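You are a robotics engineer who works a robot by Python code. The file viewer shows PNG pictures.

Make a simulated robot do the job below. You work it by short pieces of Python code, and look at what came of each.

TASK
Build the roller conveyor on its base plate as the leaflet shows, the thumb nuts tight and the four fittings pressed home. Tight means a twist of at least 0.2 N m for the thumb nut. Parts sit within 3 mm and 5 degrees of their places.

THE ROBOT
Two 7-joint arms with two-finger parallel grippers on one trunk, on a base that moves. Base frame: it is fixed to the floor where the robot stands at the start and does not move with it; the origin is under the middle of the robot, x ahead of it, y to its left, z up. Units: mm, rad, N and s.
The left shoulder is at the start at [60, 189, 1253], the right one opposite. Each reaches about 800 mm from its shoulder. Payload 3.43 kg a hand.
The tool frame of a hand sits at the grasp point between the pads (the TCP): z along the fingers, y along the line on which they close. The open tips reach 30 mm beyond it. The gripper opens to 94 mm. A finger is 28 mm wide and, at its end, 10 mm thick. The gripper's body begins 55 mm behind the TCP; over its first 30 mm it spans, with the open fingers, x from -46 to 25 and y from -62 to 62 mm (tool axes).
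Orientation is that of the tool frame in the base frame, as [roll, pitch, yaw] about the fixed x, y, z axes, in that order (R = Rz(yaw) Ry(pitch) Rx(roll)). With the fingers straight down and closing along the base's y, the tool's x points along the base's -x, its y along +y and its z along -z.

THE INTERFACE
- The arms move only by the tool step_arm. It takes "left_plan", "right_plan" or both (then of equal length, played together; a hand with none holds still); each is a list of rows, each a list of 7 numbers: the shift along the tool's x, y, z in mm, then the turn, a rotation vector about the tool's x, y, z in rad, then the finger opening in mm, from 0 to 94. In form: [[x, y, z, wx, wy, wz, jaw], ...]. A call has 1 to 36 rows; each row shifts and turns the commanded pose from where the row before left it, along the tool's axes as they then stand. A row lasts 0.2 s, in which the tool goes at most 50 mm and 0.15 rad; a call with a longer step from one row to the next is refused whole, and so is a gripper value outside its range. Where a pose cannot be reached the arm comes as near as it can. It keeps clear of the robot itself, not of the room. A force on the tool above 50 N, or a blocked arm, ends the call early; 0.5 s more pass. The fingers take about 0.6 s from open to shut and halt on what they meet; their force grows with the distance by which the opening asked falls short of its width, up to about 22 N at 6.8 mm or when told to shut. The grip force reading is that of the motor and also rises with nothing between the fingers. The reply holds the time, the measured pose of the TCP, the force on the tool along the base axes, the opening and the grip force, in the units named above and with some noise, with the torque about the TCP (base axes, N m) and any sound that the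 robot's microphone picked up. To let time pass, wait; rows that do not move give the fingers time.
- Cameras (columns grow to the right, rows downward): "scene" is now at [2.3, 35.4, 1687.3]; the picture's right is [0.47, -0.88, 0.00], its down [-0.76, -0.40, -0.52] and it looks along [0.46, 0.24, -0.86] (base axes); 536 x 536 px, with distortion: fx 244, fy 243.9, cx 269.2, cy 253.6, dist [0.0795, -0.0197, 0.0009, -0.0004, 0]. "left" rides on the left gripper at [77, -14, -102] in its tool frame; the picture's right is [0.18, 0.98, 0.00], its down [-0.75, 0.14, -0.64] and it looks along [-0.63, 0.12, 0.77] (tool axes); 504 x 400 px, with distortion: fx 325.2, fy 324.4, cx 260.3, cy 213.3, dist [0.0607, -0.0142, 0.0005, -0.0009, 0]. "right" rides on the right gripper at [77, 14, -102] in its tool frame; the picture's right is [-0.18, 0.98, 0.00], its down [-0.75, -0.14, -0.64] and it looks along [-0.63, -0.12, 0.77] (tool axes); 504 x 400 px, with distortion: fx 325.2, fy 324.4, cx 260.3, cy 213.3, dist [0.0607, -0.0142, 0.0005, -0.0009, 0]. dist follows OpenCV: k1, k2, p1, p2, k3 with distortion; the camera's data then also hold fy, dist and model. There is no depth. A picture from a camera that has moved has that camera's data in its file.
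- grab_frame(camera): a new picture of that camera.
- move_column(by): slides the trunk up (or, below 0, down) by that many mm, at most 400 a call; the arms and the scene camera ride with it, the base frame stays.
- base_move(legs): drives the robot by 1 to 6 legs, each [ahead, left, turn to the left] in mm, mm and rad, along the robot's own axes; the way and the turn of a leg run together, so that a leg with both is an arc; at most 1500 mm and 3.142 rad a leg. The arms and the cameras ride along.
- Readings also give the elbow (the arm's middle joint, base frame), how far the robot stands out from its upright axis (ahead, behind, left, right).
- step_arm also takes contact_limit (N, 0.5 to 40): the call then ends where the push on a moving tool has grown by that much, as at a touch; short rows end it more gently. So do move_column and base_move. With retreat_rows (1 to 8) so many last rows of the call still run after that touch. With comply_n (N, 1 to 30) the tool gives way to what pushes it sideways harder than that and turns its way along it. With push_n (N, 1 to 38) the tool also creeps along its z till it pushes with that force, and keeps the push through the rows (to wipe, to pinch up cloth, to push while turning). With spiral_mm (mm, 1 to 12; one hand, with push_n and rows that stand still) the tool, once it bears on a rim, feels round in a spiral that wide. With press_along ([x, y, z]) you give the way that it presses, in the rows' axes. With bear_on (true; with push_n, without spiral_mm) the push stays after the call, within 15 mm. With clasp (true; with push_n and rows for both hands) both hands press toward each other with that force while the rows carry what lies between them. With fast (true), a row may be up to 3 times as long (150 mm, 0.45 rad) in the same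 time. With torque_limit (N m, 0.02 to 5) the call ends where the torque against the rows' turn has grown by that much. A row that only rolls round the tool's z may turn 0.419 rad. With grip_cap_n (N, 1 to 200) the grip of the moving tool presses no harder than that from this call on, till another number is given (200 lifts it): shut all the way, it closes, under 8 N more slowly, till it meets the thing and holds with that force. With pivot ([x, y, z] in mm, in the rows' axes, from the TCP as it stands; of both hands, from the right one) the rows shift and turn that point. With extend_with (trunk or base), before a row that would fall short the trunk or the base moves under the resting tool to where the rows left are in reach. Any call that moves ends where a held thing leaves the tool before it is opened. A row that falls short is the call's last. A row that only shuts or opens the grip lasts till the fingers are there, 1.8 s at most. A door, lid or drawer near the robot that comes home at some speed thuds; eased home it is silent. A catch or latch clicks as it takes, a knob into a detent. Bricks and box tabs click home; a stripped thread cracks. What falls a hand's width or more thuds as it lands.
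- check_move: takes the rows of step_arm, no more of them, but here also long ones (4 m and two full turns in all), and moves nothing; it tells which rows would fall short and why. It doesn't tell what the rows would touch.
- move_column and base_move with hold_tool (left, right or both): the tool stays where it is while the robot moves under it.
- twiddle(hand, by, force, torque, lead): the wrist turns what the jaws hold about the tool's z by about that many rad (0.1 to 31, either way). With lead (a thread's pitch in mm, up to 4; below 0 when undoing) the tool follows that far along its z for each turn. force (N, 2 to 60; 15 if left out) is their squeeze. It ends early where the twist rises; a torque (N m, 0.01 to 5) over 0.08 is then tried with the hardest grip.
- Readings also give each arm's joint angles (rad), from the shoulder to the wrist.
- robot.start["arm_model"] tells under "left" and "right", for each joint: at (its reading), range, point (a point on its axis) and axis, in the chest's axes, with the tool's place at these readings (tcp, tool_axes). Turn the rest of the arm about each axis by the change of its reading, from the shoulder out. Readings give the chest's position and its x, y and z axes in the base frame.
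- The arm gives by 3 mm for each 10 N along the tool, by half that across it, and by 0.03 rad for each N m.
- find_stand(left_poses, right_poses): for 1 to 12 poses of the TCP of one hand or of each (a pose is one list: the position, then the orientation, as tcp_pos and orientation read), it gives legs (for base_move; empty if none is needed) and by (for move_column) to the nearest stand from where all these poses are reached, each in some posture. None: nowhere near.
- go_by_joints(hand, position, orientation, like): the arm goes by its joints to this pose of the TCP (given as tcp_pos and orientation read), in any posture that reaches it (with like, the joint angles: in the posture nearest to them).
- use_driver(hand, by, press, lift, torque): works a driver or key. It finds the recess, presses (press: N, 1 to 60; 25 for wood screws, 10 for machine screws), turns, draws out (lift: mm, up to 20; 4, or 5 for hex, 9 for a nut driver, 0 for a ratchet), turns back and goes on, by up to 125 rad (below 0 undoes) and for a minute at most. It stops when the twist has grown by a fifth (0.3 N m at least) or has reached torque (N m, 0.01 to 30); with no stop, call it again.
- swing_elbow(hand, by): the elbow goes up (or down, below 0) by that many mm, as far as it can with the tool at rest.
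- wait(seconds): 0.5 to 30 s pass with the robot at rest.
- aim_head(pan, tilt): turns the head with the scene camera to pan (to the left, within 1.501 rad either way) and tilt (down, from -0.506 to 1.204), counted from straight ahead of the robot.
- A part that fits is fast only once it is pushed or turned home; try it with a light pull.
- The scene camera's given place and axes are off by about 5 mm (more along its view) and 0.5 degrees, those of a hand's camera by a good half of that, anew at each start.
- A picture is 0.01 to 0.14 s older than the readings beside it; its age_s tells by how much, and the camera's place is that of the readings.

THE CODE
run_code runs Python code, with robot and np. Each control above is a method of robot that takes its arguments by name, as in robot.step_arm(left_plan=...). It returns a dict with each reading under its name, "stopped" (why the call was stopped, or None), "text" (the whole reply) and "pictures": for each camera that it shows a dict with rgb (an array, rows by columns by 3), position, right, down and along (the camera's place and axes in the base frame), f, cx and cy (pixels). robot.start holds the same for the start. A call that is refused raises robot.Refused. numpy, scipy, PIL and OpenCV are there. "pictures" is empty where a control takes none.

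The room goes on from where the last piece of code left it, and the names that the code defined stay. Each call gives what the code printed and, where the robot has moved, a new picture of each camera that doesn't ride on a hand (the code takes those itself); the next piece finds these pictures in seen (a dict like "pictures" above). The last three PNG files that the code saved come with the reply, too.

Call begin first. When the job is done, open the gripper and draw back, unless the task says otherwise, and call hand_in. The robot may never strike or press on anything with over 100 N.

Request:
begin()

```text
The code runs in /workdir/runs/start0.
t: 0.0
left_tcp_pos: [68.0, 547.5, 1048.5]
left_orientation: [-3.141, 0.001, 3.141]
left_force: [0.4, 0.6, -0.2]
left_torque: [0.02, 0.03, -0.04]
left_gripper_width: 93.9
left_grasp_force: 0.0
left_joint angles: [1.55, 0.403, 0.433, 1.836, 0.0, 0.469, -1.55]
left_elbow: [62.1, 390.6, 1480.3]
right_tcp_pos: [349.1, 8.1, 1104.5]
right_orientation: [-3.14, 0.001, -3.141]
right_force: [0.0, -0.2, 0.0]
right_torque: [-0.01, -0.02, 0.0]
right_gripper_width: 93.8
right_grasp_force: 0.0
right_joint angles: [-0.592, 0.309, 0.304, 1.934, 0.0, 0.595, 0.592]
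right_elbow: [198.8, -95.9, 1515.4]
trunk travel left (down, up): [-825.0, 165.0]
robot x, y, heading: [0.5, -1.0, -0.002]
stands out: [404.0, 262.0, 609.0, 278.0]
chest position: [1.8, 1.6, 1252.1]
chest axes: [[1.0, 0.0, -0.0004], [0.0, 1.0, -0.0016], [0.0004, 0.0016, 1.0]]
head pan, tilt: [0.485, 1.026]
at 0 s; pictures: scene
```

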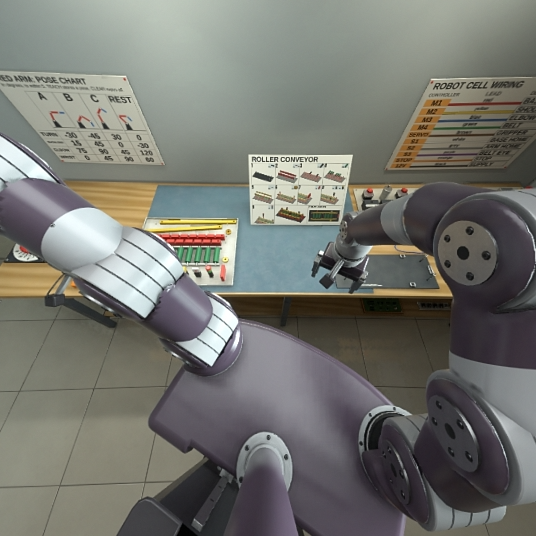

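```python
import json
from PIL import Image
for k,v in robot.start.items():
    if k!='pictures': print(k, v if k!='text' else '')
for k,v in robot.start['pictures'].items():
    print(k,{a:b for a,b in v.items() if a!='rgb'})
for c in ['left','right']:
    r=robot.grab_frame(camera=c)
    p=r['pictures'][c]
    print({a:b for a,b in p.items() if a!='rgb'})
    Image.fromarray(p['rgb']).resize((1008,800),Image.LANCZOS).save(c+'.png')
Image.fromarray(robot.start['pictures']['scene']['rgb']).resize((1608,1608),Image.LANCZOS).save('s.png')
```

```text
stopped None
text 
t 0.0
left_tcp_pos [68.0, 547.5, 1048.5]
left_orientation [-3.141, 0.001, 3.141]
left_force [0.4, 0.6, -0.2]
left_torque [0.02, 0.03, -0.04]
left_gripper_width 93.9
left_grasp_force 0.0
left_joint angles [1.55, 0.403, 0.433, 1.836, 0.0, 0.469, -1.55]
left_elbow [62.1, 390.6, 1480.3]
right_tcp_pos [349.1, 8.1, 1104.5]
right_orientation [-3.14, 0.001, -3.141]
right_force [0.0, -0.2, 0.0]
right_torque [-0.01, -0.02, 0.0]
right_gripper_width 93.8
right_grasp_force 0.0
right_joint angles [-0.592, 0.309, 0.304, 1.934, 0.0, 0.595, 0.592]
right_elbow [198.8, -95.9, 1515.4]
trunk travel left (down, up) [-825.0, 165.0]
robot x, y, heading [0.5, -1.0, -0.002]
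stands out [404.0, 262.0, 609.0, 278.0]
chest position [1.8, 1.6, 1252.1]
chest axes [[1.0, 0.0, -0.0004], [0.0, 1.0, -0.0016], [0.0004, 0.0016, 1.0]]
head pan, tilt [0.485, 1.026]
arm_model {'left': {'at': [1.55003, 0.40247, 0.43284, 1.83661, -0.00035, 0.46897, -1.54968], 'range': [[-2.25147, 2.25147], [-0.31416, 2.70526], [-0.45379, 1.65806], [0.03491, 2.56563], [-2.86234, 2.86234], [-2.00713, 0.95993], [-3.00197, 3.00197]], 'point': [[59.6, 186.9, -99.3], [59.6, 186.8, 0.7], [60.8, 248.7, 146.9], [63.7, 389.5, 228.0], [65.2, 459.7, 166.6], [67.0, 543.2, 2.7], [67.0, 543.4, -67.3]], 'axis': [[-0.0004, -0.0016, 1.0], [-0.9998, 0.0208, -0.0003], [-0.9998, 0.0208, -0.0003], [-0.9998, 0.0208, -0.0003], [-0.0098, -0.4541, 0.8909], [-0.9998, 0.0211, -0.0002], [-0.0002, -0.0024, 1.0]], 'slides': [False, False, False, False, False, False, False], 'tcp': [67.0, 543.7, -202.3], 'tool_axes': [[-1.0, 0.0, -0.0002], [0.0, 1.0, 0.0024], [0.0002, 0.0024, -1.0]]}, 'right': {'at': [-0.59254, 0.3091, 0.30369, 1.9333, 0.00087, 0.59533, 0.59167], 'range': [[-2.25147, 2.25147], [-0.31416, 2.70526], [-0.45379, 1.65806], [0.03491, 2.56563], [-2.86234, 2.86234], [-2.00713, 0.95993], [-3.00197, 3.00197]], 'point': [[59.6, -190.7, -99.9], [59.6, -190.9, 0.1], [99.6, -164.2, 151.4], [198.8, -97.5, 261.5], [262.9, -54.3, 209.4], [348.6, 3.6, 57.3], [348.6, 3.7, -12.7]], 'axis': [[0.0004, 0.0016, -1.0], [-0.5584, 0.8296, 0.0012], [-0.5584, 0.8296, 0.0012], [-0.5584, 0.8296, 0.0012], [0.4657, 0.3146, -0.8271], [-0.5578, 0.83, 0.0016], [0.0004, 0.0022, -1.0]], 'slides': [False, False, False, False, False, False, False], 'tcp': [348.7, 4.0, -147.7], 'tool_axes': [[-1.0, 0.0, -0.0004], [-0.0001, 1.0, 0.0022], [0.0004, 0.0022, -1.0]]}}
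scene {'position': array([   2.3,   35.4, 1687.3]), 'right': array([ 0.4667, -0.8844,  0.0013]), 'down': array([-0.757 , -0.4002, -0.5166]), 'along': array([ 0.4574,  0.2401, -0.8562]), 'f': 244.0, 'cx': 269.2, 'cy': 253.6, 'fy': 243.9, 'dist': array([ 0.0795, -0.0197,  0.0009, -0.0004,  0.    ]), 'model': 'radial', 'age_s': 0.037}
right {'position': array([ 273.7,   21.5, 1205.9]), 'right': array([ 1.835e-01,  9.830e-01, -2.000e-04]), 'down': array([ 0.7542, -0.1406,  0.6414]), 'along': array([ 0.6305, -0.1178, -0.7672]), 'f': 325.2, 'cx': 260.3, 'cy': 213.3, 'fy': 324.4, 'dist': array([ 0.0607, -0.0142,  0.0005, -0.0009,  0.    ]), 'model': 'radial', 'age_s': 0.045}
left {'position': array([  -9.5,  532.1, 1149.3]), 'right': array([-0.1844,  0.9828, -0.0015]), 'down': array([0.7532, 0.1423, 0.6421]), 'along': array([ 0.6314,  0.1172, -0.7666]), 'f': 325.2, 'cx': 260.3, 'cy': 213.3, 'fy': 324.4, 'dist': array([ 0.0607, -0.0142,  0.0005, -0.0009,  0.    ]), 'model': 'radial', 'age_s': 0.022}
{'position': array([  -9.5,  532.1, 1149.3]), 'right': array([-0.1844,  0.9828, -0.0015]), 'down': array([0.7532, 0.1423, 0.6421]), 'along': array([ 0.6314,  0.1172, -0.7666]), 'f': 325.2, 'cx': 260.3, 'cy': 213.3, 'fy': 324.4, 'dist': array([ 0.0607, -0.0142,  0.0005, -0.0009,  0.    ]), 'model': 'radial', 'age_s': 0.022}
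{'position': array([ 273.7,   21.5, 1205.9]), 'right': array([ 1.835e-01,  9.830e-01, -2.000e-04]), 'down': array([ 0.7542, -0.1406,  0.6414]), 'along': array([ 0.6305, -0.1178, -0.7672]), 'f': 325.2, 'cx': 260.3, 'cy': 213.3, 'fy': 324.4, 'dist': array([ 0.0607, -0.0142,  0.0005, -0.0009,  0.    ]), 'model': 'radial', 'age_s': 0.045}
at 0 s; pictures: left.png, right.png, s.png
```

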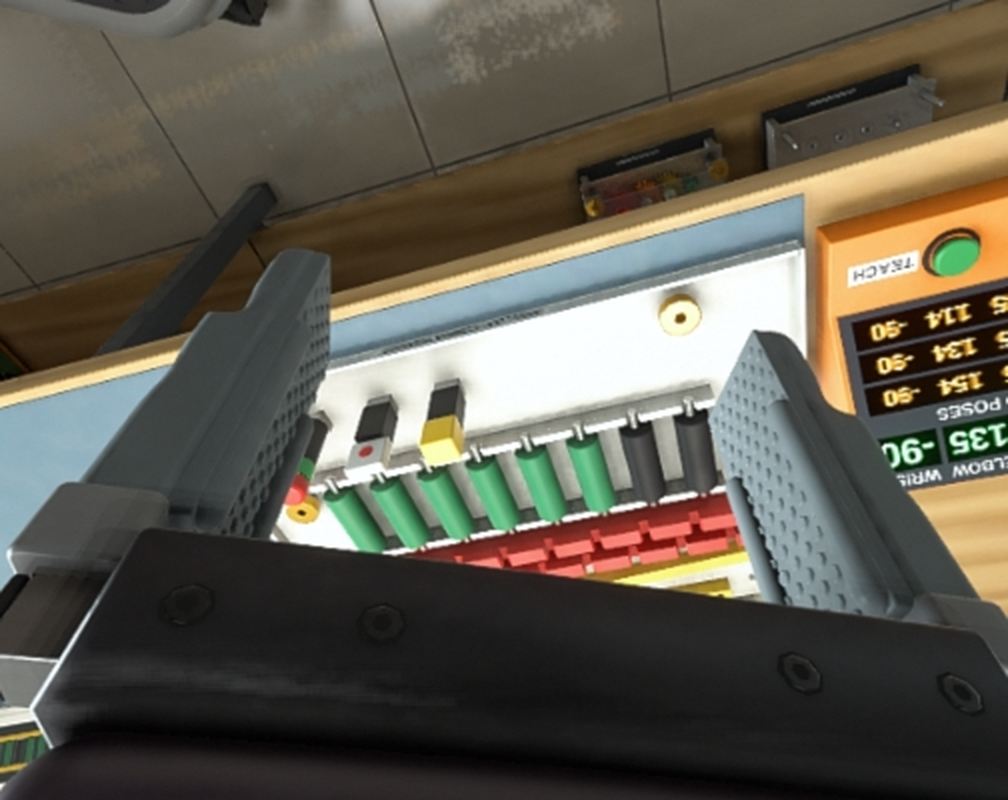

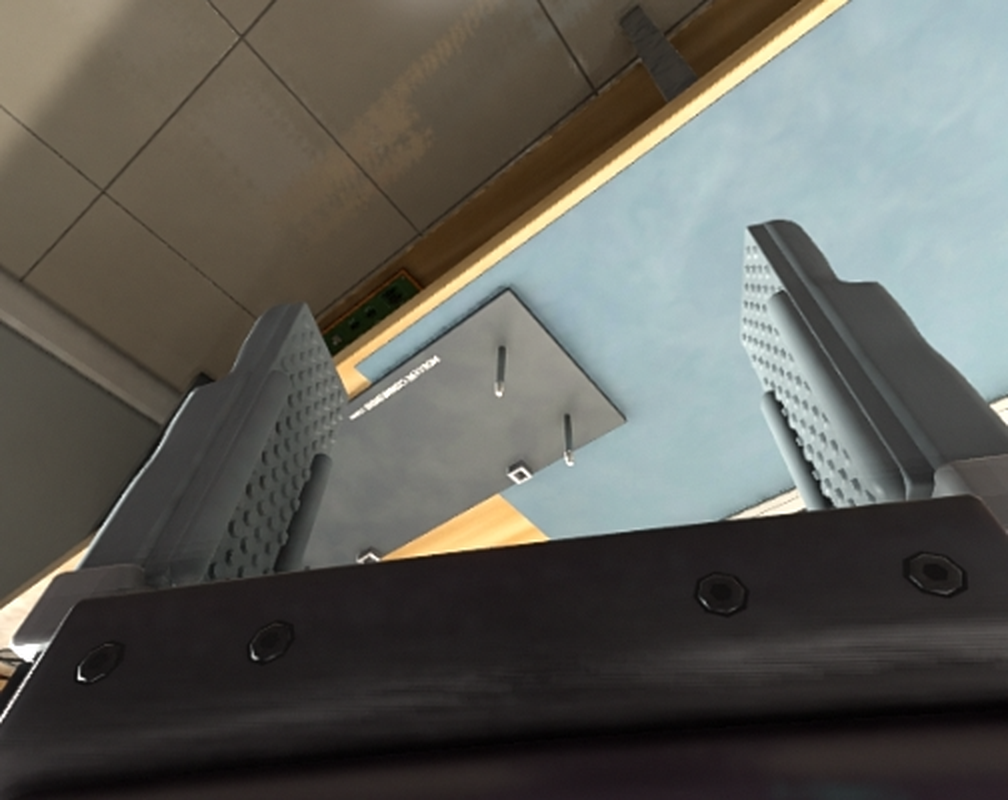

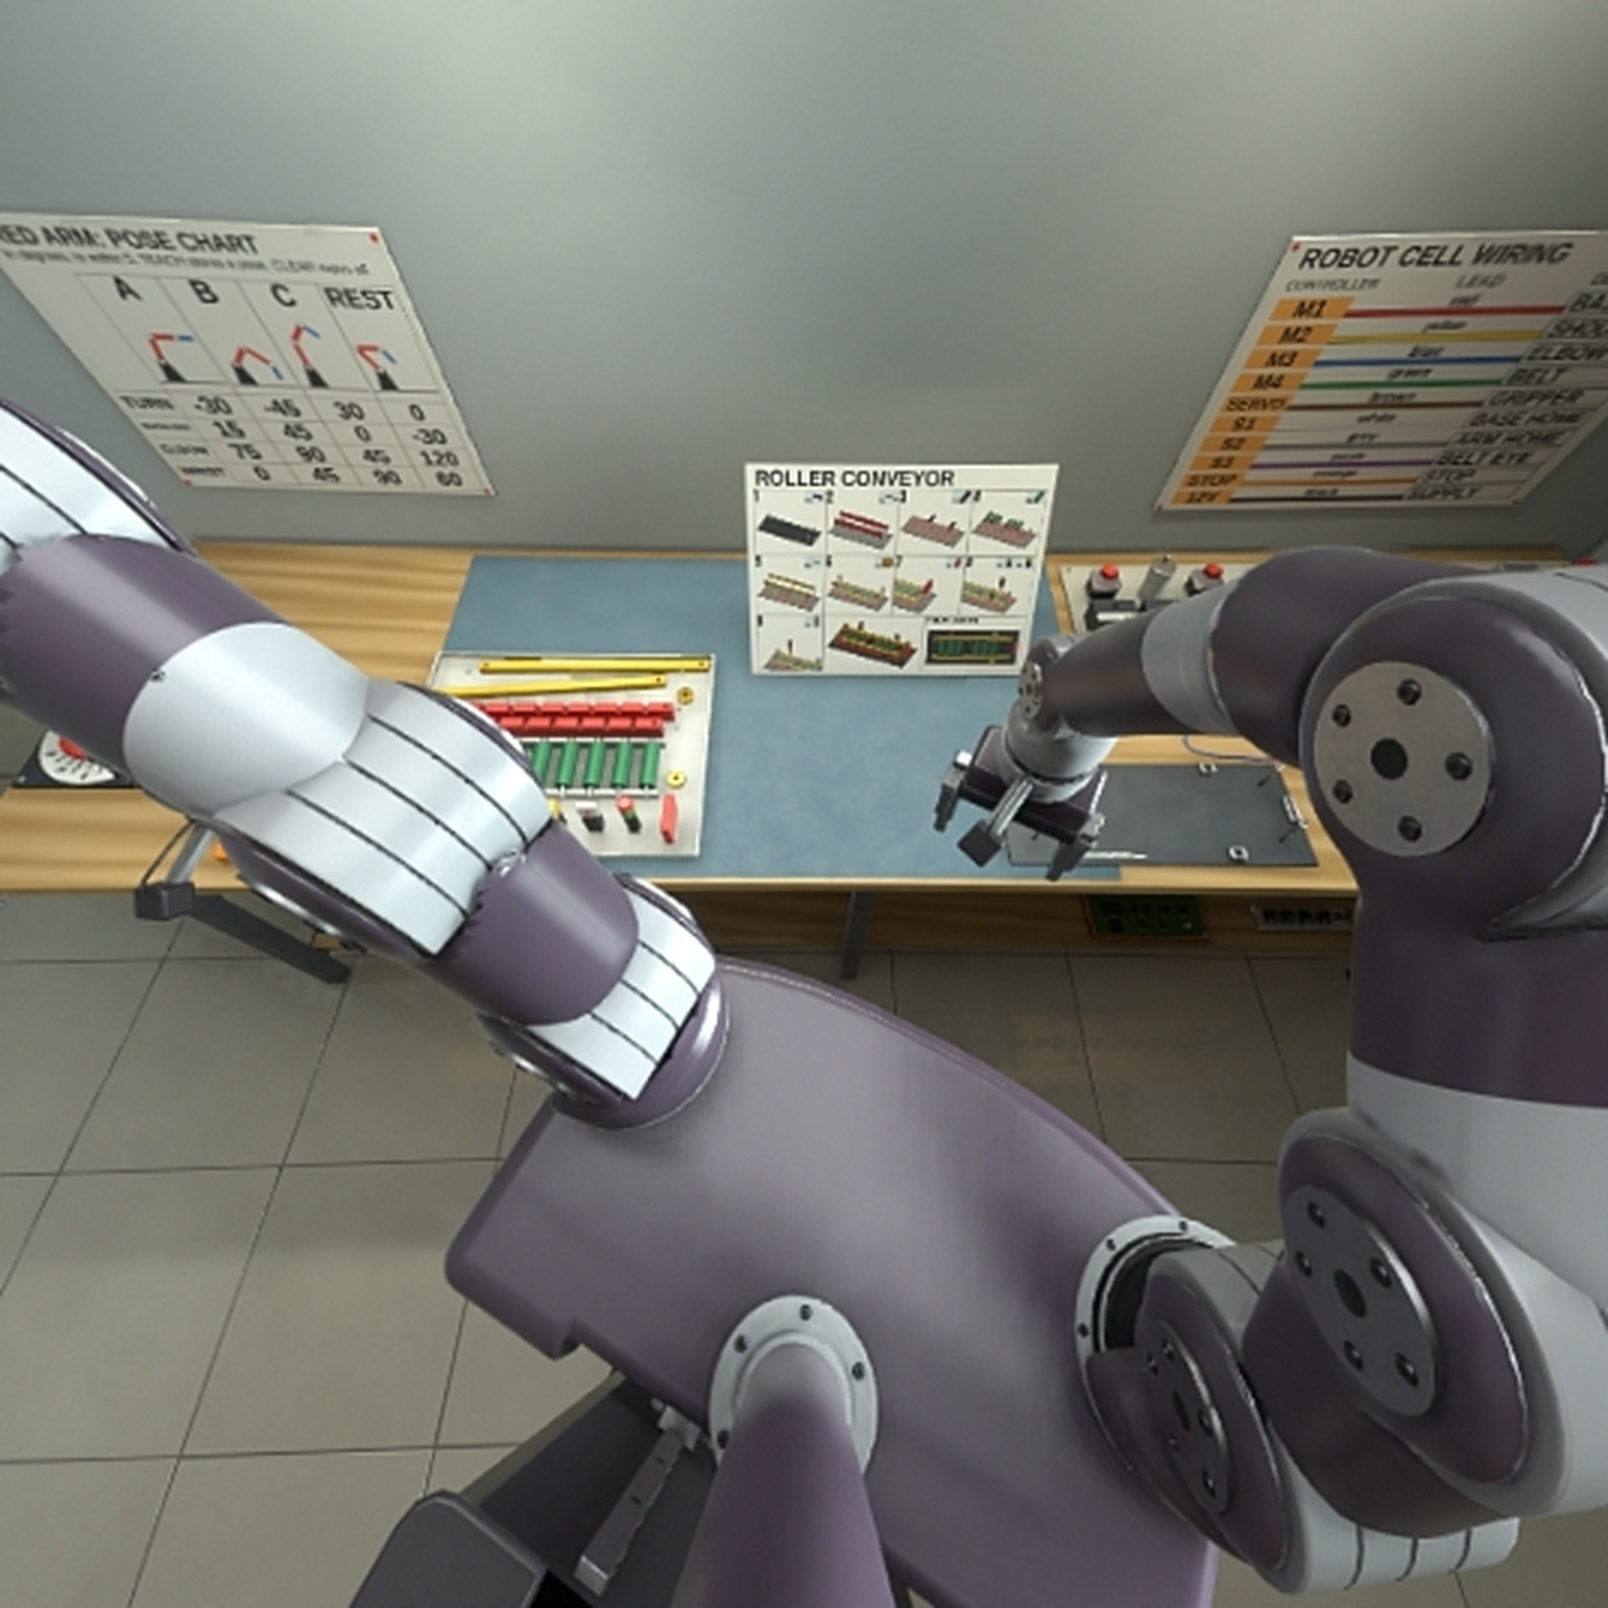

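```python
import cv2, time
from scipy.spatial.transform import Rotation as Rot
np.set_printoptions(precision=2,suppress=True,linewidth=160)
def KD(p):
    return np.array([[p['f'],0,p['cx']],[0,p.get('fy',p['f']),p['cy']],[0,0,1.]]), np.array(p.get('dist',np.zeros(5)),float)
def camR(p):
    R=np.array([p['right'],p['down'],p['along']],float)
    u,s,vt=np.linalg.svd(R); return u@vt
def ray(p,uv):
    K,D=KD(p)
    n=cv2.undistortPoints(np.array(uv,float).reshape(-1,1,2),K,D).reshape(-1,2)
    d=np.c_[n,np.ones(len(n))]@camR(p)
    d/=np.linalg.norm(d,axis=1)[:,None]
    return d[0] if np.ndim(uv)==1 else d
def onz(p,uv,z):
    d=ray(p,uv); o=np.array(p['position'],float)
    if d.ndim==1: return o+d*(z-o[2])/d[2]
    return o+d*((z-o[2])/d[:,2])[:,None]
def proj(p,X):
    X=np.array(X,float); K,D=KD(p)
    c=(X.reshape(-1,3)-p['position'])@camR(p).T
    x=c[:,0]/c[:,2]; y=c[:,1]/c[:,2]; r2=x*x+y*y
    k=1+D[0]*r2+D[1]*r2*r2
    xd=x*k+2*D[2]*x*y+D[3]*(r2+2*x*x); yd=y*k+D[2]*(r2+2*y*y)+2*D[3]*x*y
    uv=np.c_[K[0,0]*xd+K[0,2],K[1,1]*yd+K[1,2]]
    uv[(c[:,2]<=0)|(r2>3)]=-1000
    return uv[0] if X.ndim==1 else uv
def tri(obs):
    A=np.zeros((3,3));b=np.zeros(3)
    for p,uv in obs:
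        d=ray(p,uv);M=np.eye(3)-np.outer(d,d);A+=M;b+=M@p['position']
    X=np.linalg.solve(A,b)
    return X,[np.round(proj(p,X)-uv,1) for p,uv in obs]
S0=robot.start['pictures']['scene'];L0=robot.start['pictures']['left'];R0=robot.start['pictures']['right']
print(tri([(S0,(1010/3,864/3)),(R0,(508/2,288/2))]))
print(tri([(S0,(625/3,805/3)),(L0,(293/2,490/2))]))
for z in [800,850,870]:
  print(z)
  for n,uv in dict(edgeL=(0,882),edgeR=(1350,880),trayFR=(698,853),trayBR=(712,655),plateFL=(1010,864),plateFR=(1318,864),leafBL=(752,674),leafBR=(1028,674),wallL=(200,540),wallR=(1500,550)).items():
    print(n,onz(S0,np.array(uv)/3,z))
```

```text
(array([428.16, -15.76, 884.78]), [array([ 1.2, -2.5]), array([-1.4, -9.4])])
(array([282.71, 444.52, 870.81]), [array([-0.6, -2.6]), array([-4.3, -7.4])])
800
edgeL [-133.16 1071.22  800.  ]
edgeR [ 639.62 -395.77  800.  ]
trayFR [284.23 345.36 800.  ]
trayBR [576.28 504.06 800.  ]
plateFL [460.79 -20.69 800.  ]
plateFR [ 644.01 -359.06  800.  ]
leafBL [573.31 431.1  800.  ]
leafBR [768.06  60.99 800.  ]
wallL [ 385.94 1359.84  800.  ]
wallR [1350.64 -517.43  800.  ]
850
edgeL [-125.53 1012.85  850.  ]
edgeR [ 603.71 -371.47  850.  ]
trayFR [268.34 327.89 850.  ]
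trayBR [543.94 477.65 850.  ]
plateFL [434.95 -17.53 850.  ]
plateFR [ 607.85 -336.83  850.  ]
leafBL [541.13 408.8  850.  ]
leafBR [724.91  59.55 850.  ]
wallL [ 364.33 1285.21  850.  ]
wallR [1274.66 -486.27  850.  ]
870
edgeL [-122.48  989.5   870.  ]
edgeR [ 589.35 -361.75  870.  ]
trayFR [261.98 320.9  870.  ]
trayBR [531.   467.09 870.  ]
plateFL [424.62 -16.26 870.  ]
plateFR [ 593.39 -327.94  870.  ]
leafBL [528.26 399.88 870.  ]
leafBR [707.65  58.97 870.  ]
wallL [ 355.68 1255.35  870.  ]
wallR [1244.27 -473.81  870.  ]
at 0 s; pictures: none, as the robot has not moved
```

```python
r=robot.base_move(legs=[[0,0,0.485]])
print(r['text'])
r=robot.aim_head(pan=0,tilt=0.9)
print(r['text'])
p=robot.grab_frame(camera='scene')['pictures']['scene']
S1=p
Image.fromarray(p['rgb']).resize((1608,1608),Image.LANCZOS).save('s.png')
```

```text
t: 1.9
left_tcp_pos: [-193.8, 516.3, 1047.9]
left_orientation: [-3.14, -0.001, -2.658]
left_force: [0.8, 0.1, 0.4]
left_torque: [0.01, 0.03, -0.02]
left_gripper_width: 93.9
left_grasp_force: 0.1
left_joint angles: [1.55, 0.401, 0.433, 1.838, 0.0, 0.469, -1.55]
left_elbow: [-125.7, 378.1, 1478.9]
right_tcp_pos: [306.8, 168.3, 1103.9]
right_orientation: [-3.14, -0.001, -2.659]
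right_force: [0.9, -0.3, 0.3]
right_torque: [0.03, 0.02, 0.0]
right_gripper_width: 93.8
right_grasp_force: 0.1
right_joint angles: [-0.592, 0.309, 0.304, 1.934, 0.0, 0.595, 0.593]
right_elbow: [222.0, 7.0, 1515.3]
trunk travel left (down, up): [-825.0, 165.0]
robot x, y, heading: [3.1, -0.2, 0.484]
stands out: [405.0, 254.0, 609.0, 278.0]
chest position: [-0.3, 1.7, 1253.2]
chest axes: [[0.8858, 0.4641, -0.0006], [-0.4641, 0.8858, -0.0015], [-0.0002, 0.0016, 1.0]]
head pan, tilt: [0.485, 1.026]
t: 3.2
left_tcp_pos: [-193.8, 516.5, 1047.8]
left_orientation: [-3.14, -0.001, -2.658]
left_force: [-0.2, 0.2, 0.3]
left_torque: [0.0, 0.0, 0.01]
left_gripper_width: 93.9
left_grasp_force: 0.1
left_joint angles: [1.55, 0.403, 0.433, 1.836, -0.002, 0.469, -1.55]
left_elbow: [-125.7, 378.1, 1478.9]
right_tcp_pos: [306.6, 168.2, 1103.9]
right_orientation: [-3.14, 0.0, -2.661]
right_force: [-1.0, 0.3, -0.5]
right_torque: [0.03, 0.01, 0.01]
right_gripper_width: 93.8
right_grasp_force: 0.1
right_joint angles: [-0.593, 0.311, 0.304, 1.932, 0.0, 0.595, 0.593]
right_elbow: [218.5, 6.2, 1516.0]
trunk travel left (down, up): [-825.0, 165.0]
robot x, y, heading: [3.1, -0.2, 0.482]
stands out: [404.0, 254.0, 609.0, 278.0]
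chest position: [-0.6, 1.8, 1253.2]
chest axes: [[0.886, 0.4636, -0.0004], [-0.4636, 0.886, -0.0016], [-0.0004, 0.0016, 1.0]]
head pan, tilt: [0.002, 0.902]
at 3 s; pictures: scene, s.png
```

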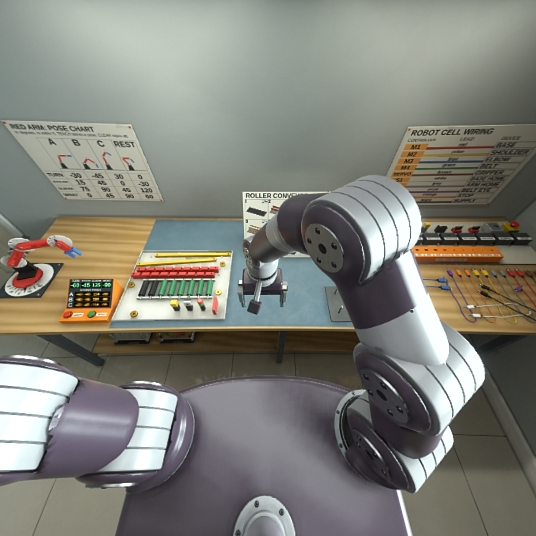

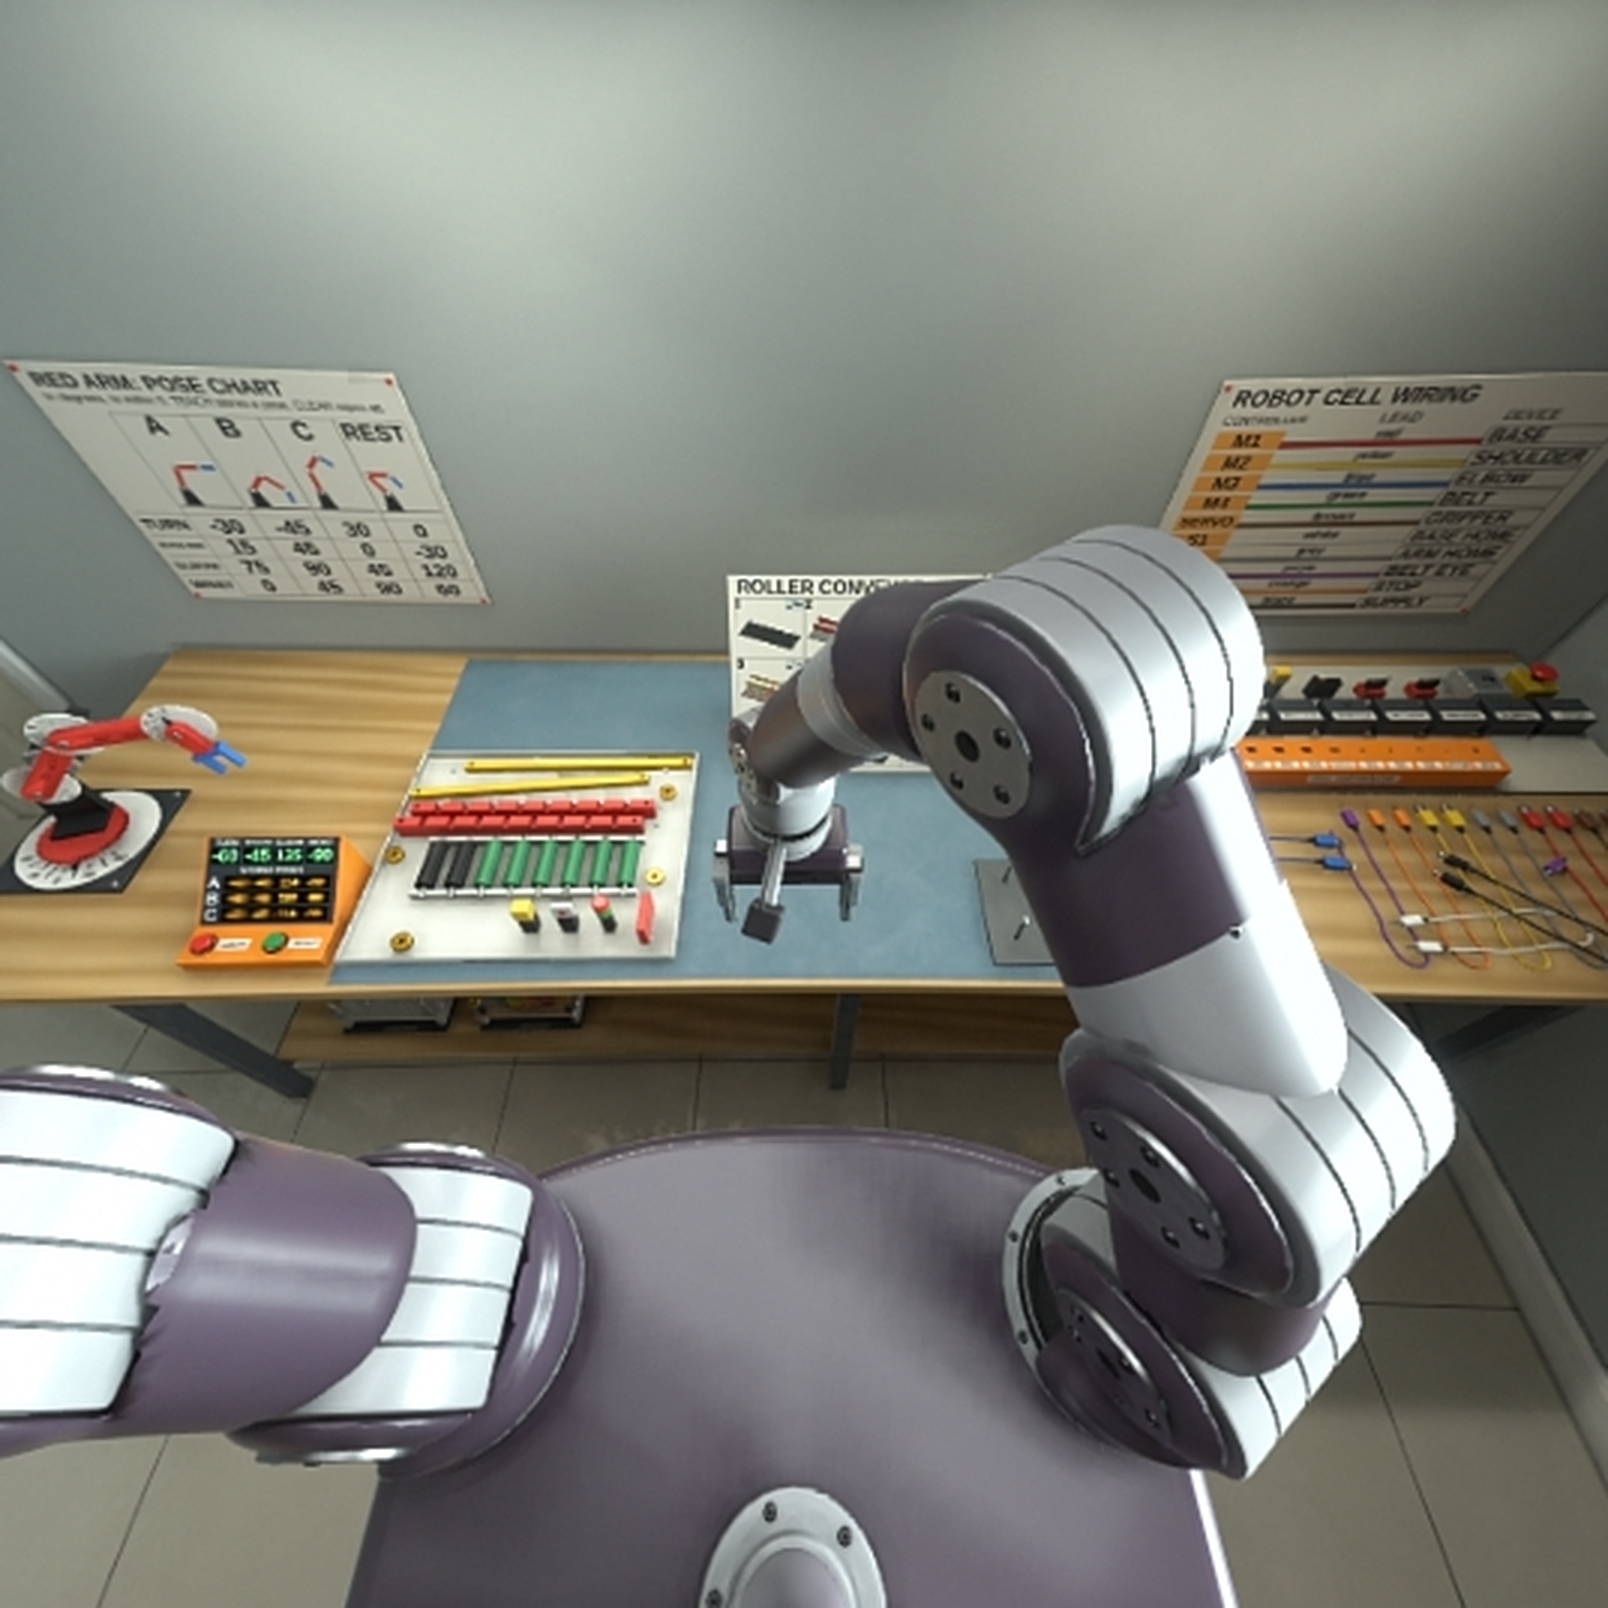

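```python
TH=0.485
RW=Rot.from_euler('z',TH).as_matrix()   # W -> base
ST={}
def upd(r):
    for k,v in r.items():
        if k not in('pictures',): ST[k]=v
    return r
upd(r)
def Wp(p):
    q=dict(p)
    for k in('position','right','down','along'): q[k]=RW.T@np.array(p[k],float)
    return q
def pose(h):
    return RW.T@np.array(ST[h+'_tcp_pos'],float), RW.T@Rot.from_euler('xyz',ST[h+'_orientation']).as_matrix()
def force(h): return RW.T@np.array(ST[h+'_force'],float)
def torque(h): return RW.T@np.array(ST[h+'_torque'],float)
D0=np.diag([-1.,1,-1])
def Rd(yaw=0,tilt=0,roll=0):
    # degrees; tilt>0: fingers lean away from the camera side (toward +x at yaw 0)
    return Rot.from_euler('z',yaw,degrees=True).as_matrix()@Rot.from_euler('y',-tilt,degrees=True).as_matrix()@Rot.from_euler('x',roll,degrees=True).as_matrix()@D0
def ypr(R):
    a=Rot.from_matrix(R@D0).as_euler('ZYX',degrees=True); return np.array([a[0],-a[1],a[2]])
JAW={'left':94,'right':94}
def rows_between(p0,R0,p1,R1,j0,j1,step=40,astep=0.12,n=None):
    rv=Rot.from_matrix(R0.T@R1).as_rotvec()
    if n is None: n=max(1,int(np.ceil(np.linalg.norm(p1-p0)/step)),int(np.ceil(np.linalg.norm(rv)/astep)))
    rows=[];R=R0.copy();dR=Rot.from_rotvec(rv/n).as_matrix()
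    for i in range(n):
        rows.append([float(x) for x in list(R.T@(p1-p0)/n)+list(rv/n)+[j0+(j1-j0)*(i+1)/n]]);R=R@dR
    return rows
def show(h):
    p,R=pose(h)
    print(h,'p',p,'ypr',ypr(R),'F',force(h),'T',torque(h),'w',ST[h+'_gripper_width'],'gf',ST[h+'_grasp_force'],'stop:',ST.get('stopped'),'t',ST['t'])
def extra(r):
    keys=('t:','left_','right_','trunk travel','robot x','stands out','chest','head pan')
    e=[l for l in r['text'].split('\n') if l.strip() and not l.startswith(keys)]
    if e: print('  >>',' | '.join(e))
def step(h,rows,**kw):
    r=upd(robot.step_arm(**{h+'_plan':rows},**kw)); extra(r); return r
def plan(h,wps,jaw=None,step_=40,astep=0.12):
    p0,R0=pose(h);rows=[];j0=JAW[h]
    j1=j0 if jaw is None else jaw
    for p1,R1 in wps:
        p1=p0 if p1 is None else np.array(p1,float); R1=R0 if R1 is None else R1
        rows+=rows_between(p0,R0,p1,R1,j1,j1,step_,astep);p0,R0=p1,R1
    return rows,j1
def chk(h,wps):
    rows,_=plan(h,wps,step_=2000,astep=10)
    r=robot.check_move(**{h+'_plan':rows}); return r['text']
def go(h,p=None,R=None,jaw=None,v=40,av=0.12,via=(),quiet=False,**kw):
    rows,j=plan(h,list(via)+[(p,R)],jaw,v,av);JAW[h]=j
    for i in range(0,len(rows),36):
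        r=step(h,rows[i:i+36],**kw)
        if r['stopped']: break
    if not quiet: show(h)
    return r
def grab(c):
    r=robot.grab_frame(camera=c); p=Wp(r['pictures'][c])
    if c!='scene':
        if c+'_tcp_pos' in r: upd(r)
        p['tcp']=pose(c)
    return p
def save(p,name,s=2,rot=False,crop=None):
    a=p['rgb'] if isinstance(p,dict) else p
    if crop: a=a[crop[1]:crop[3],crop[0]:crop[2]]
    if rot: a=a[::-1,::-1]
    Image.fromarray(np.ascontiguousarray(a)).resize((int(a.shape[1]*s),int(a.shape[0]*s)),Image.BICUBIC).save(name)
show('left');show('right')
print(chk('right',[((400,-80,1130),Rd(0,35))]))
print(robot.grab_frame(camera='right').keys())
```

```text
left p [  69.35  547.29 1047.8 ] ypr [-0.08 -0.06 -0.09] F [-0.08  0.27  0.3 ] T [0.   0.   0.01] w 93.9 gf 0.1 stop: None t 3.2
right p [ 349.66    5.86 1103.9 ] ypr [-0.25 -0.   -0.09] F [-0.74  0.73 -0.5 ] T [ 0.03 -0.01  0.01] w 93.8 gf 0.1 stop: None t 3.2
every row is in reach
dict_keys(['stopped', 'text', 'taken', 'pictures'])
at 3 s; pictures: scene
```

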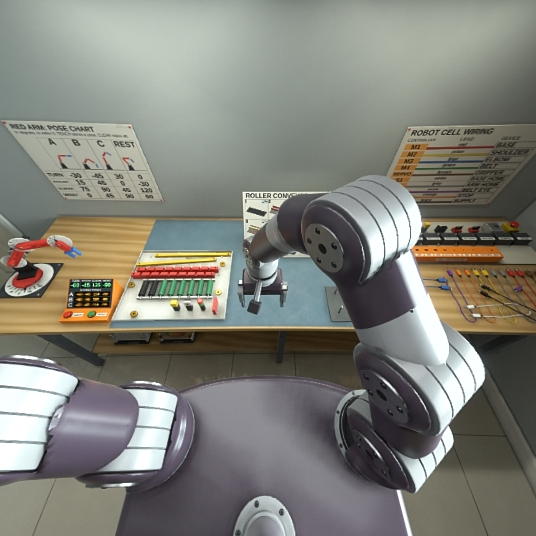

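```python
r=go('right',(440,-80,1130),Rd(0,35))
print(r.keys(), r['pictures'].keys())
A1=grab('right'); save(A1,'a.png',2.5,rot=True)
```

```text
>> right joints allow a turn about the tool's z of: [1.571, -5.585]
right p [ 440.54  -80.8  1131.1 ] ypr [ 0.21 35.18  0.21] F [0.28 0.53 0.3 ] T [-0.01  0.    0.01] w 93.8 gf 0.0 stop: None t 5.7
dict_keys(['stopped', 'text', 't', 'left_tcp_pos', 'left_orientation', 'left_force', 'left_torque', 'left_gripper_width', 'left_grasp_force', 'left_joint angles', 'left_elbow', 'right_tcp_pos', 'right_orientation', 'right_force', 'right_torque', 'right_gripper_width', 'right_grasp_force', 'right_joint angles', 'right_elbow', "right joints allow a turn about the tool's z of", 'trunk travel left (down, up)', 'robot x, y, heading', 'stands out', 'chest position', 'chest axes', 'head pan, tilt', 'pictures']) dict_keys([])
at 6 s; pictures: scene, a.png
```

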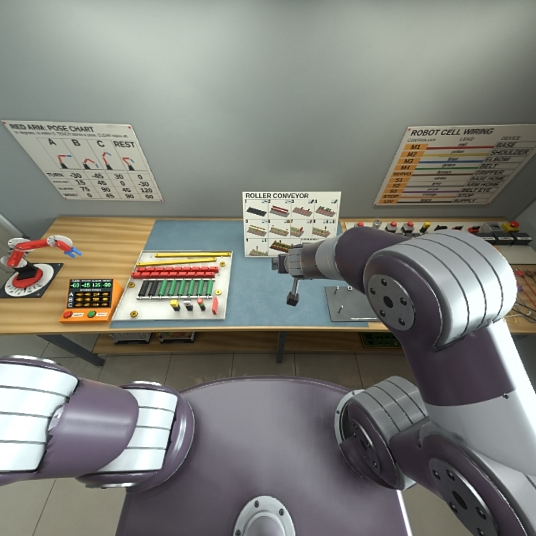

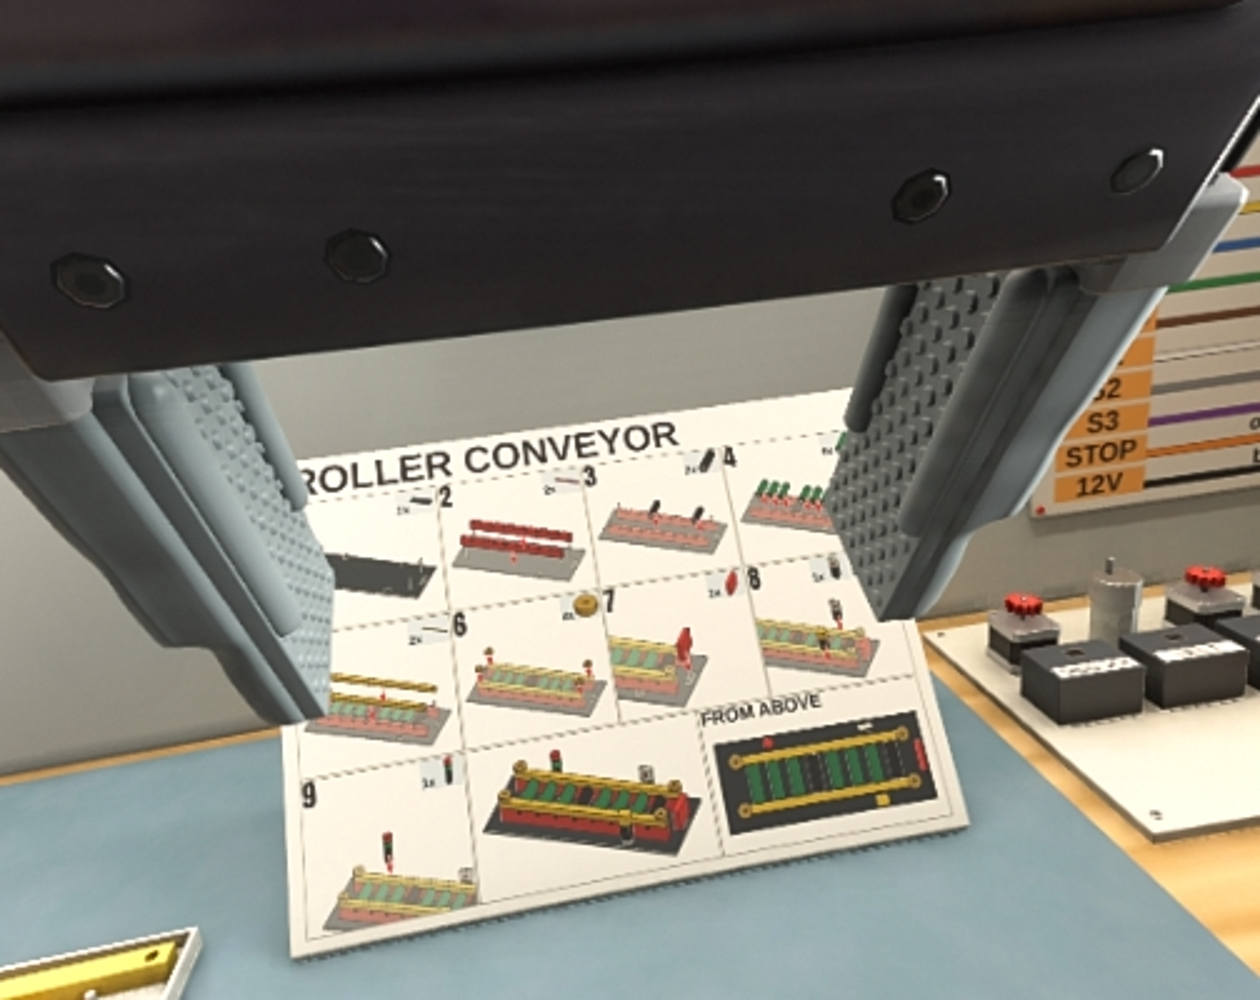

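```python
S0w=Wp(S0);S1w=Wp(S1);L0w=Wp(L0);R0w=Wp(R0)
def rp(x,y,s=2.5): return np.array([504-x/s-.5,400-y/s-.5])
def sp(x,y,s=3): return np.array([x/s-.5,y/s-.5])
BL=tri([(A1,rp(293,955)),(S0w,sp(752,674))]);print(BL)
BR=tri([(A1,rp(968,823)),(S0w,sp(1028,674))]);print(BR)
T=tri([(A1,rp(678,432)),(S0w,sp(954,478))]);print(T)
BL,BR,T=BL[0],BR[0],T[0]
ex=(BR-BL)/np.linalg.norm(BR-BL);n=np.cross(ex,T-BL);n/=np.linalg.norm(n);ey=np.cross(n,ex)
print(ex,ey,n)
def onplane(p,uv,o,n):
    d=ray(p,uv);return p['position']+d*((o-p['position'])@n)/(d@n)
print(onplane(S0w,sp(745,463),BL,n),onplane(S0w,sp(1059,464),BL,n))
```

```text
(array([749.29, 112.82, 766.47]), [array([ 5.7, -8.6]), array([ 1.6, -2. ])])
(array([ 685.62, -290.28,  832.19]), [array([0., 0.]), array([0., 0.])])
(array([ 848.34, -171.37, 1040.34]), [array([ 5.3, -0.7]), array([2.3, 0.2])])
[-0.15 -0.98  0.16] [0.54 0.05 0.84] [-0.83  0.22  0.52]
[ 910.11  119.2  1018.05] [ 836.28 -288.9  1069.78]
at 6 s; pictures: none, as the robot has not moved
```

```python
go('right',(500,-10,1120),Rd(0,42));A2=grab('right'); save(A2,'a.png',2.5,rot=True)
go('right',(500,-170,1120),Rd(0,42));A3=grab('right'); save(A3,'b.png',2.5,rot=True)
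```

```text
>> right joints allow a turn about the tool's z of: [1.745, -5.411]
right p [ 499.93   -9.92 1118.3 ] ypr [-0.2  41.65 -0.21] F [ 0.59  0.26 -0.8 ] T [ 0.01 -0.04  0.  ] w 93.8 gf 0.1 stop: None t 6.9
  >> right joints allow a turn about the tool's z of: [0.698, -5.76]
right p [ 500.25 -170.82 1120.8 ] ypr [-0.14 41.83  0.03] F [-1.43  0.08  0.2 ] T [ 0.01 -0.   -0.01] w 93.8 gf 0.1 stop: None t 8.8
at 9 s; pictures: scene, a.png, b.png
```

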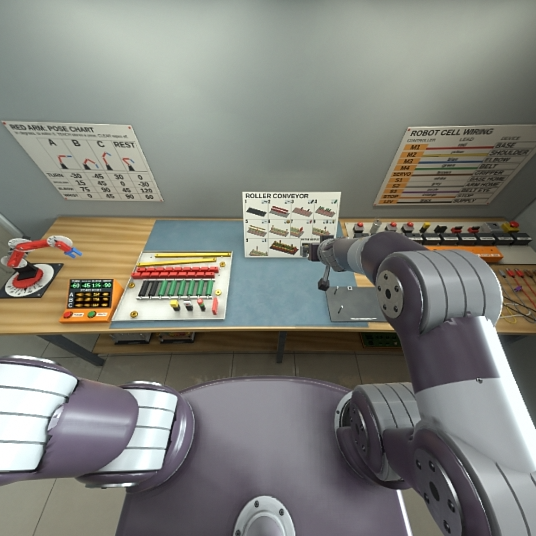

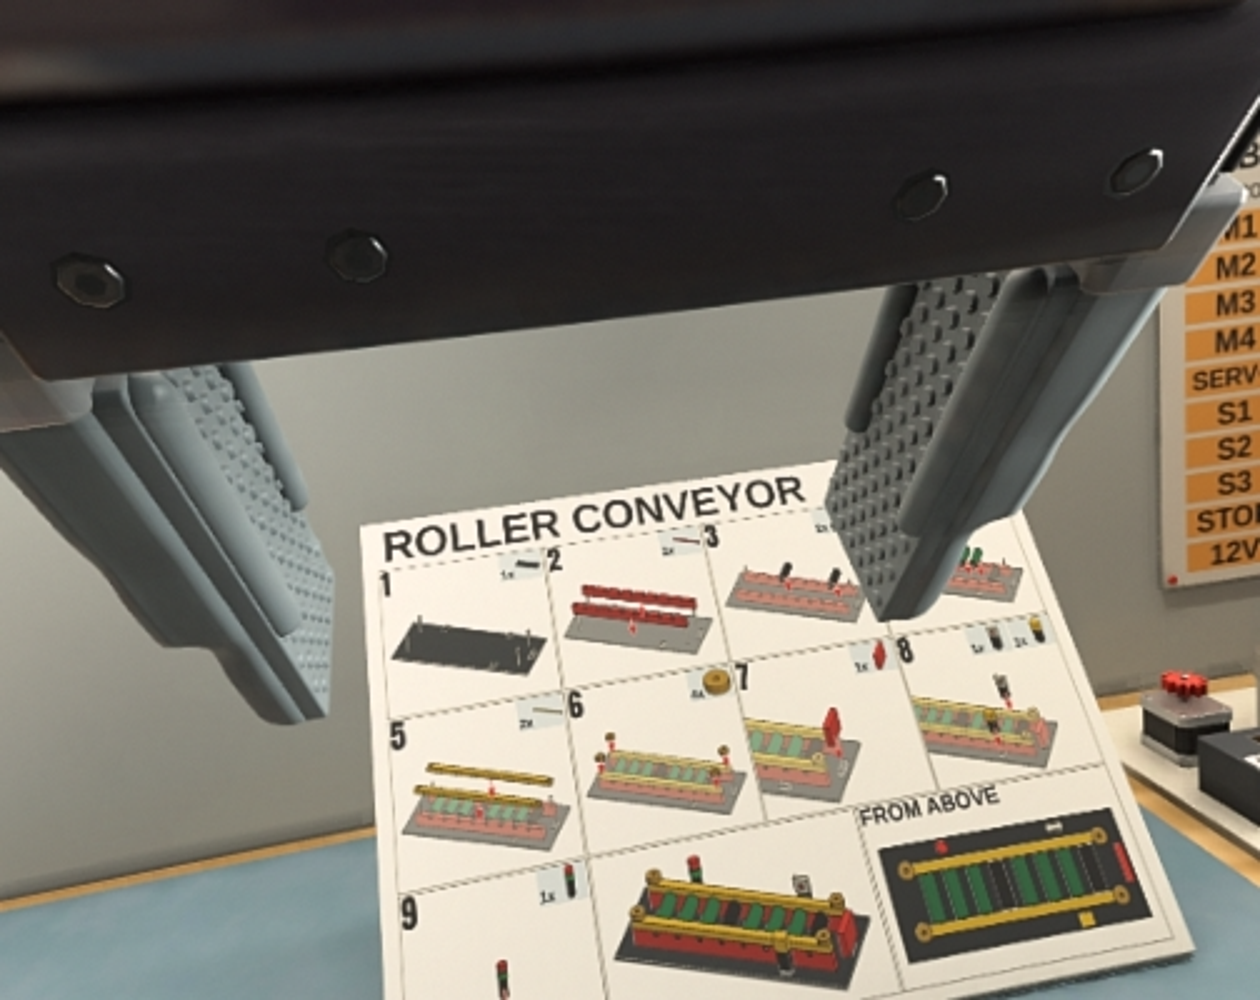

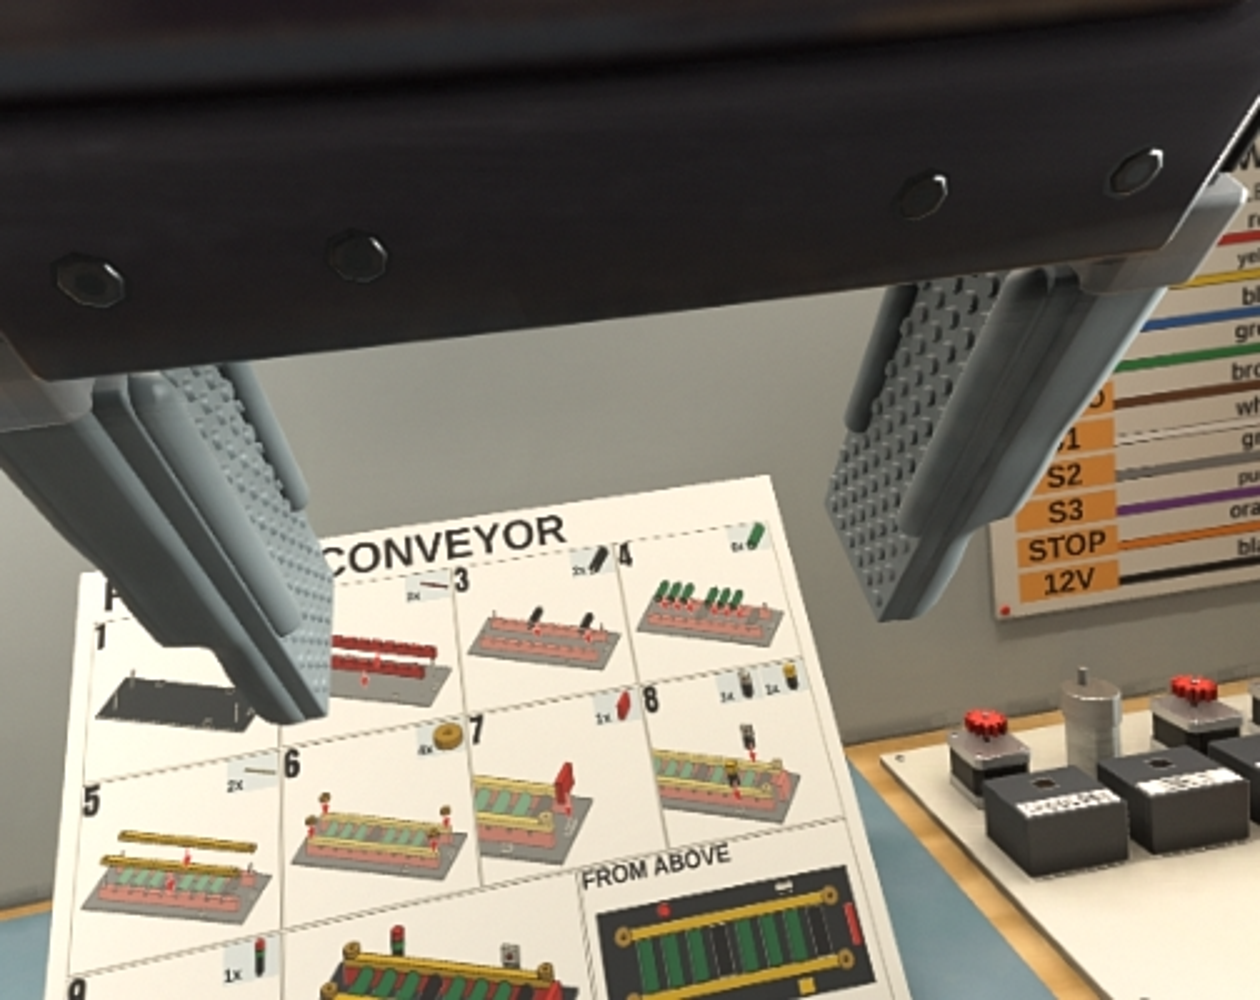

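```python
TL=tri([(A2,rp(361,526)),(A3,rp(80,573))]);print(TL)
BR=tri([(A1,rp(968,823)),(A2,rp(1194,949))]);print(BR)
T=tri([(A1,rp(703,712)),(A2,rp(861,812)),(A3,rp(583,875))]);print(T)
T2=tri([(A1,rp(678,446)),(A2,rp(805,501)),(A3,rp(566,540))]);print(T2)
T3=tri([(A1,rp(586,604)),(A2,rp(716,682)),(A3,rp(447,735))]);print(T3)
```

```text
(array([ 882.61,   94.91, 1048.27]), [array([0. , 0.3]), array([-0. , -0.3])])
(array([ 733.15, -319.39,  787.39]), [array([-0.1, -0.5]), array([0.2, 0.6])])
(array([ 779.46, -165.25,  866.83]), [array([ 0.3, -1. ]), array([-0.1,  0.8]), array([-0.1,  0.5])])
(array([ 873.8 , -185.21, 1024.21]), [array([0. , 0.3]), array([0. , 0.4]), array([-0.1, -0.8])])
(array([ 821.78, -101.43,  936.76]), [array([ 0.2, -0.5]), array([-0. ,  0.8]), array([-0.2, -0.2])])
at 9 s; pictures: none, as the robot has not moved
```

```python
LO=np.array([882.6,95,1048.3]);LX=np.array([0,-1.,0]);LY=np.array([-0.497,0,-0.868]);LN=np.array([-0.868,0,0.497])
def rect(p,o,ex,ey,w,h,s):
    a,b=np.meshgrid(np.arange(int(w*s))/s,np.arange(int(h*s))/s)
    X=o+a[...,None]*ex+b[...,None]*ey
    uv=proj(p,X.reshape(-1,3)).reshape(a.shape+(2,)).astype(np.float32)
    return cv2.remap(p['rgb'],uv[...,0],uv[...,1],cv2.INTER_CUBIC)
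CAM={'right':np.array([77,14,-102.]),'left':np.array([77,-14,-102.])}
def viewpose(h,tgt,R,dist,ang=20):
    d=np.array([-np.sin(np.radians(ang)),(-0.08 if h=='right' else 0.08),np.cos(np.radians(ang))]);d/=np.linalg.norm(d)
    return np.array(tgt)-R@d*dist-R@CAM[h]
LV={}
for name,(a,b) in dict(top=(345,250),fin=(200,250)).items():
    R=Rd(0,35);p=viewpose('right',LO+a*LX+b*LY,R,205)
    tip=p+R[:,2]*30
    print(p,(tip-LO)@LN,chk('right',[(p,R)]))
```

```text
[ 712.54 -247.65  909.12] 51.292039962183416 every row is in reach
[ 712.54 -102.65  909.12] 51.292039962183416 every row is in reach
at 9 s; pictures: scene
```

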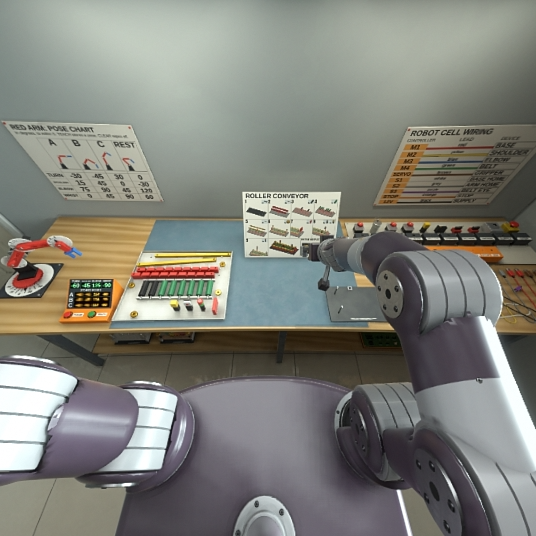

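```python
def leafview(name,a,b,fn):
    R=Rd(0,35);p=viewpose('right',LO+a*LX+b*LY,R,205)
    go('right',p,R,v=30); LV[name]=grab('right')
    save(rect(LV[name],LO+(a-90)*LX+(b-60)*LY,LX,LY,180,120,7),fn,1)
leafview('top',340,248,'a.png')
leafview('fin',190,248,'b.png')
leafview('9',70,248,'c.png')
```

```text
>> right joints allow a turn about the tool's z of: [0.175, -5.76]
right p [ 713.5  -241.49  910.7 ] ypr [-0.02 35.01 -0.21] F [-0.18 -0.13  0.1 ] T [0.02 0.02 0.02] w 93.8 gf 0.1 stop: None t 11.5
  >> right hand out of reach, approached as far as the arm can: row 1 (row 1: joint 5 at its end (1 is at the shoulder); short by 20.0 mm and 0.0 rad) | right joints allow a turn about the tool's z of: [0.175, -5.76]
right p [ 710.57 -232.03  911.8 ] ypr [ 0.03 35.12 -0.15] F [ 0.59  0.26 -0.7 ] T [-0.   -0.02 -0.01] w 93.8 gf 0.1 stop: None t 12.7
  >> right hand out of reach, approached as far as the arm can: row 1 (row 1: joint 5 at its end (1 is at the shoulder); short by 19.0 mm and 0.0 rad) | right joints allow a turn about the tool's z of: [0.175, -5.76]
right p [ 710.78 -222.42  910.8 ] ypr [-0.37 35.01  0.26] F [-0.27 -0.31 -0.1 ] T [ 0.01 -0.03 -0.02] w 93.8 gf 0.0 stop: None t 13.3
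at 13 s; pictures: scene, a.png, b.png, c.png
```

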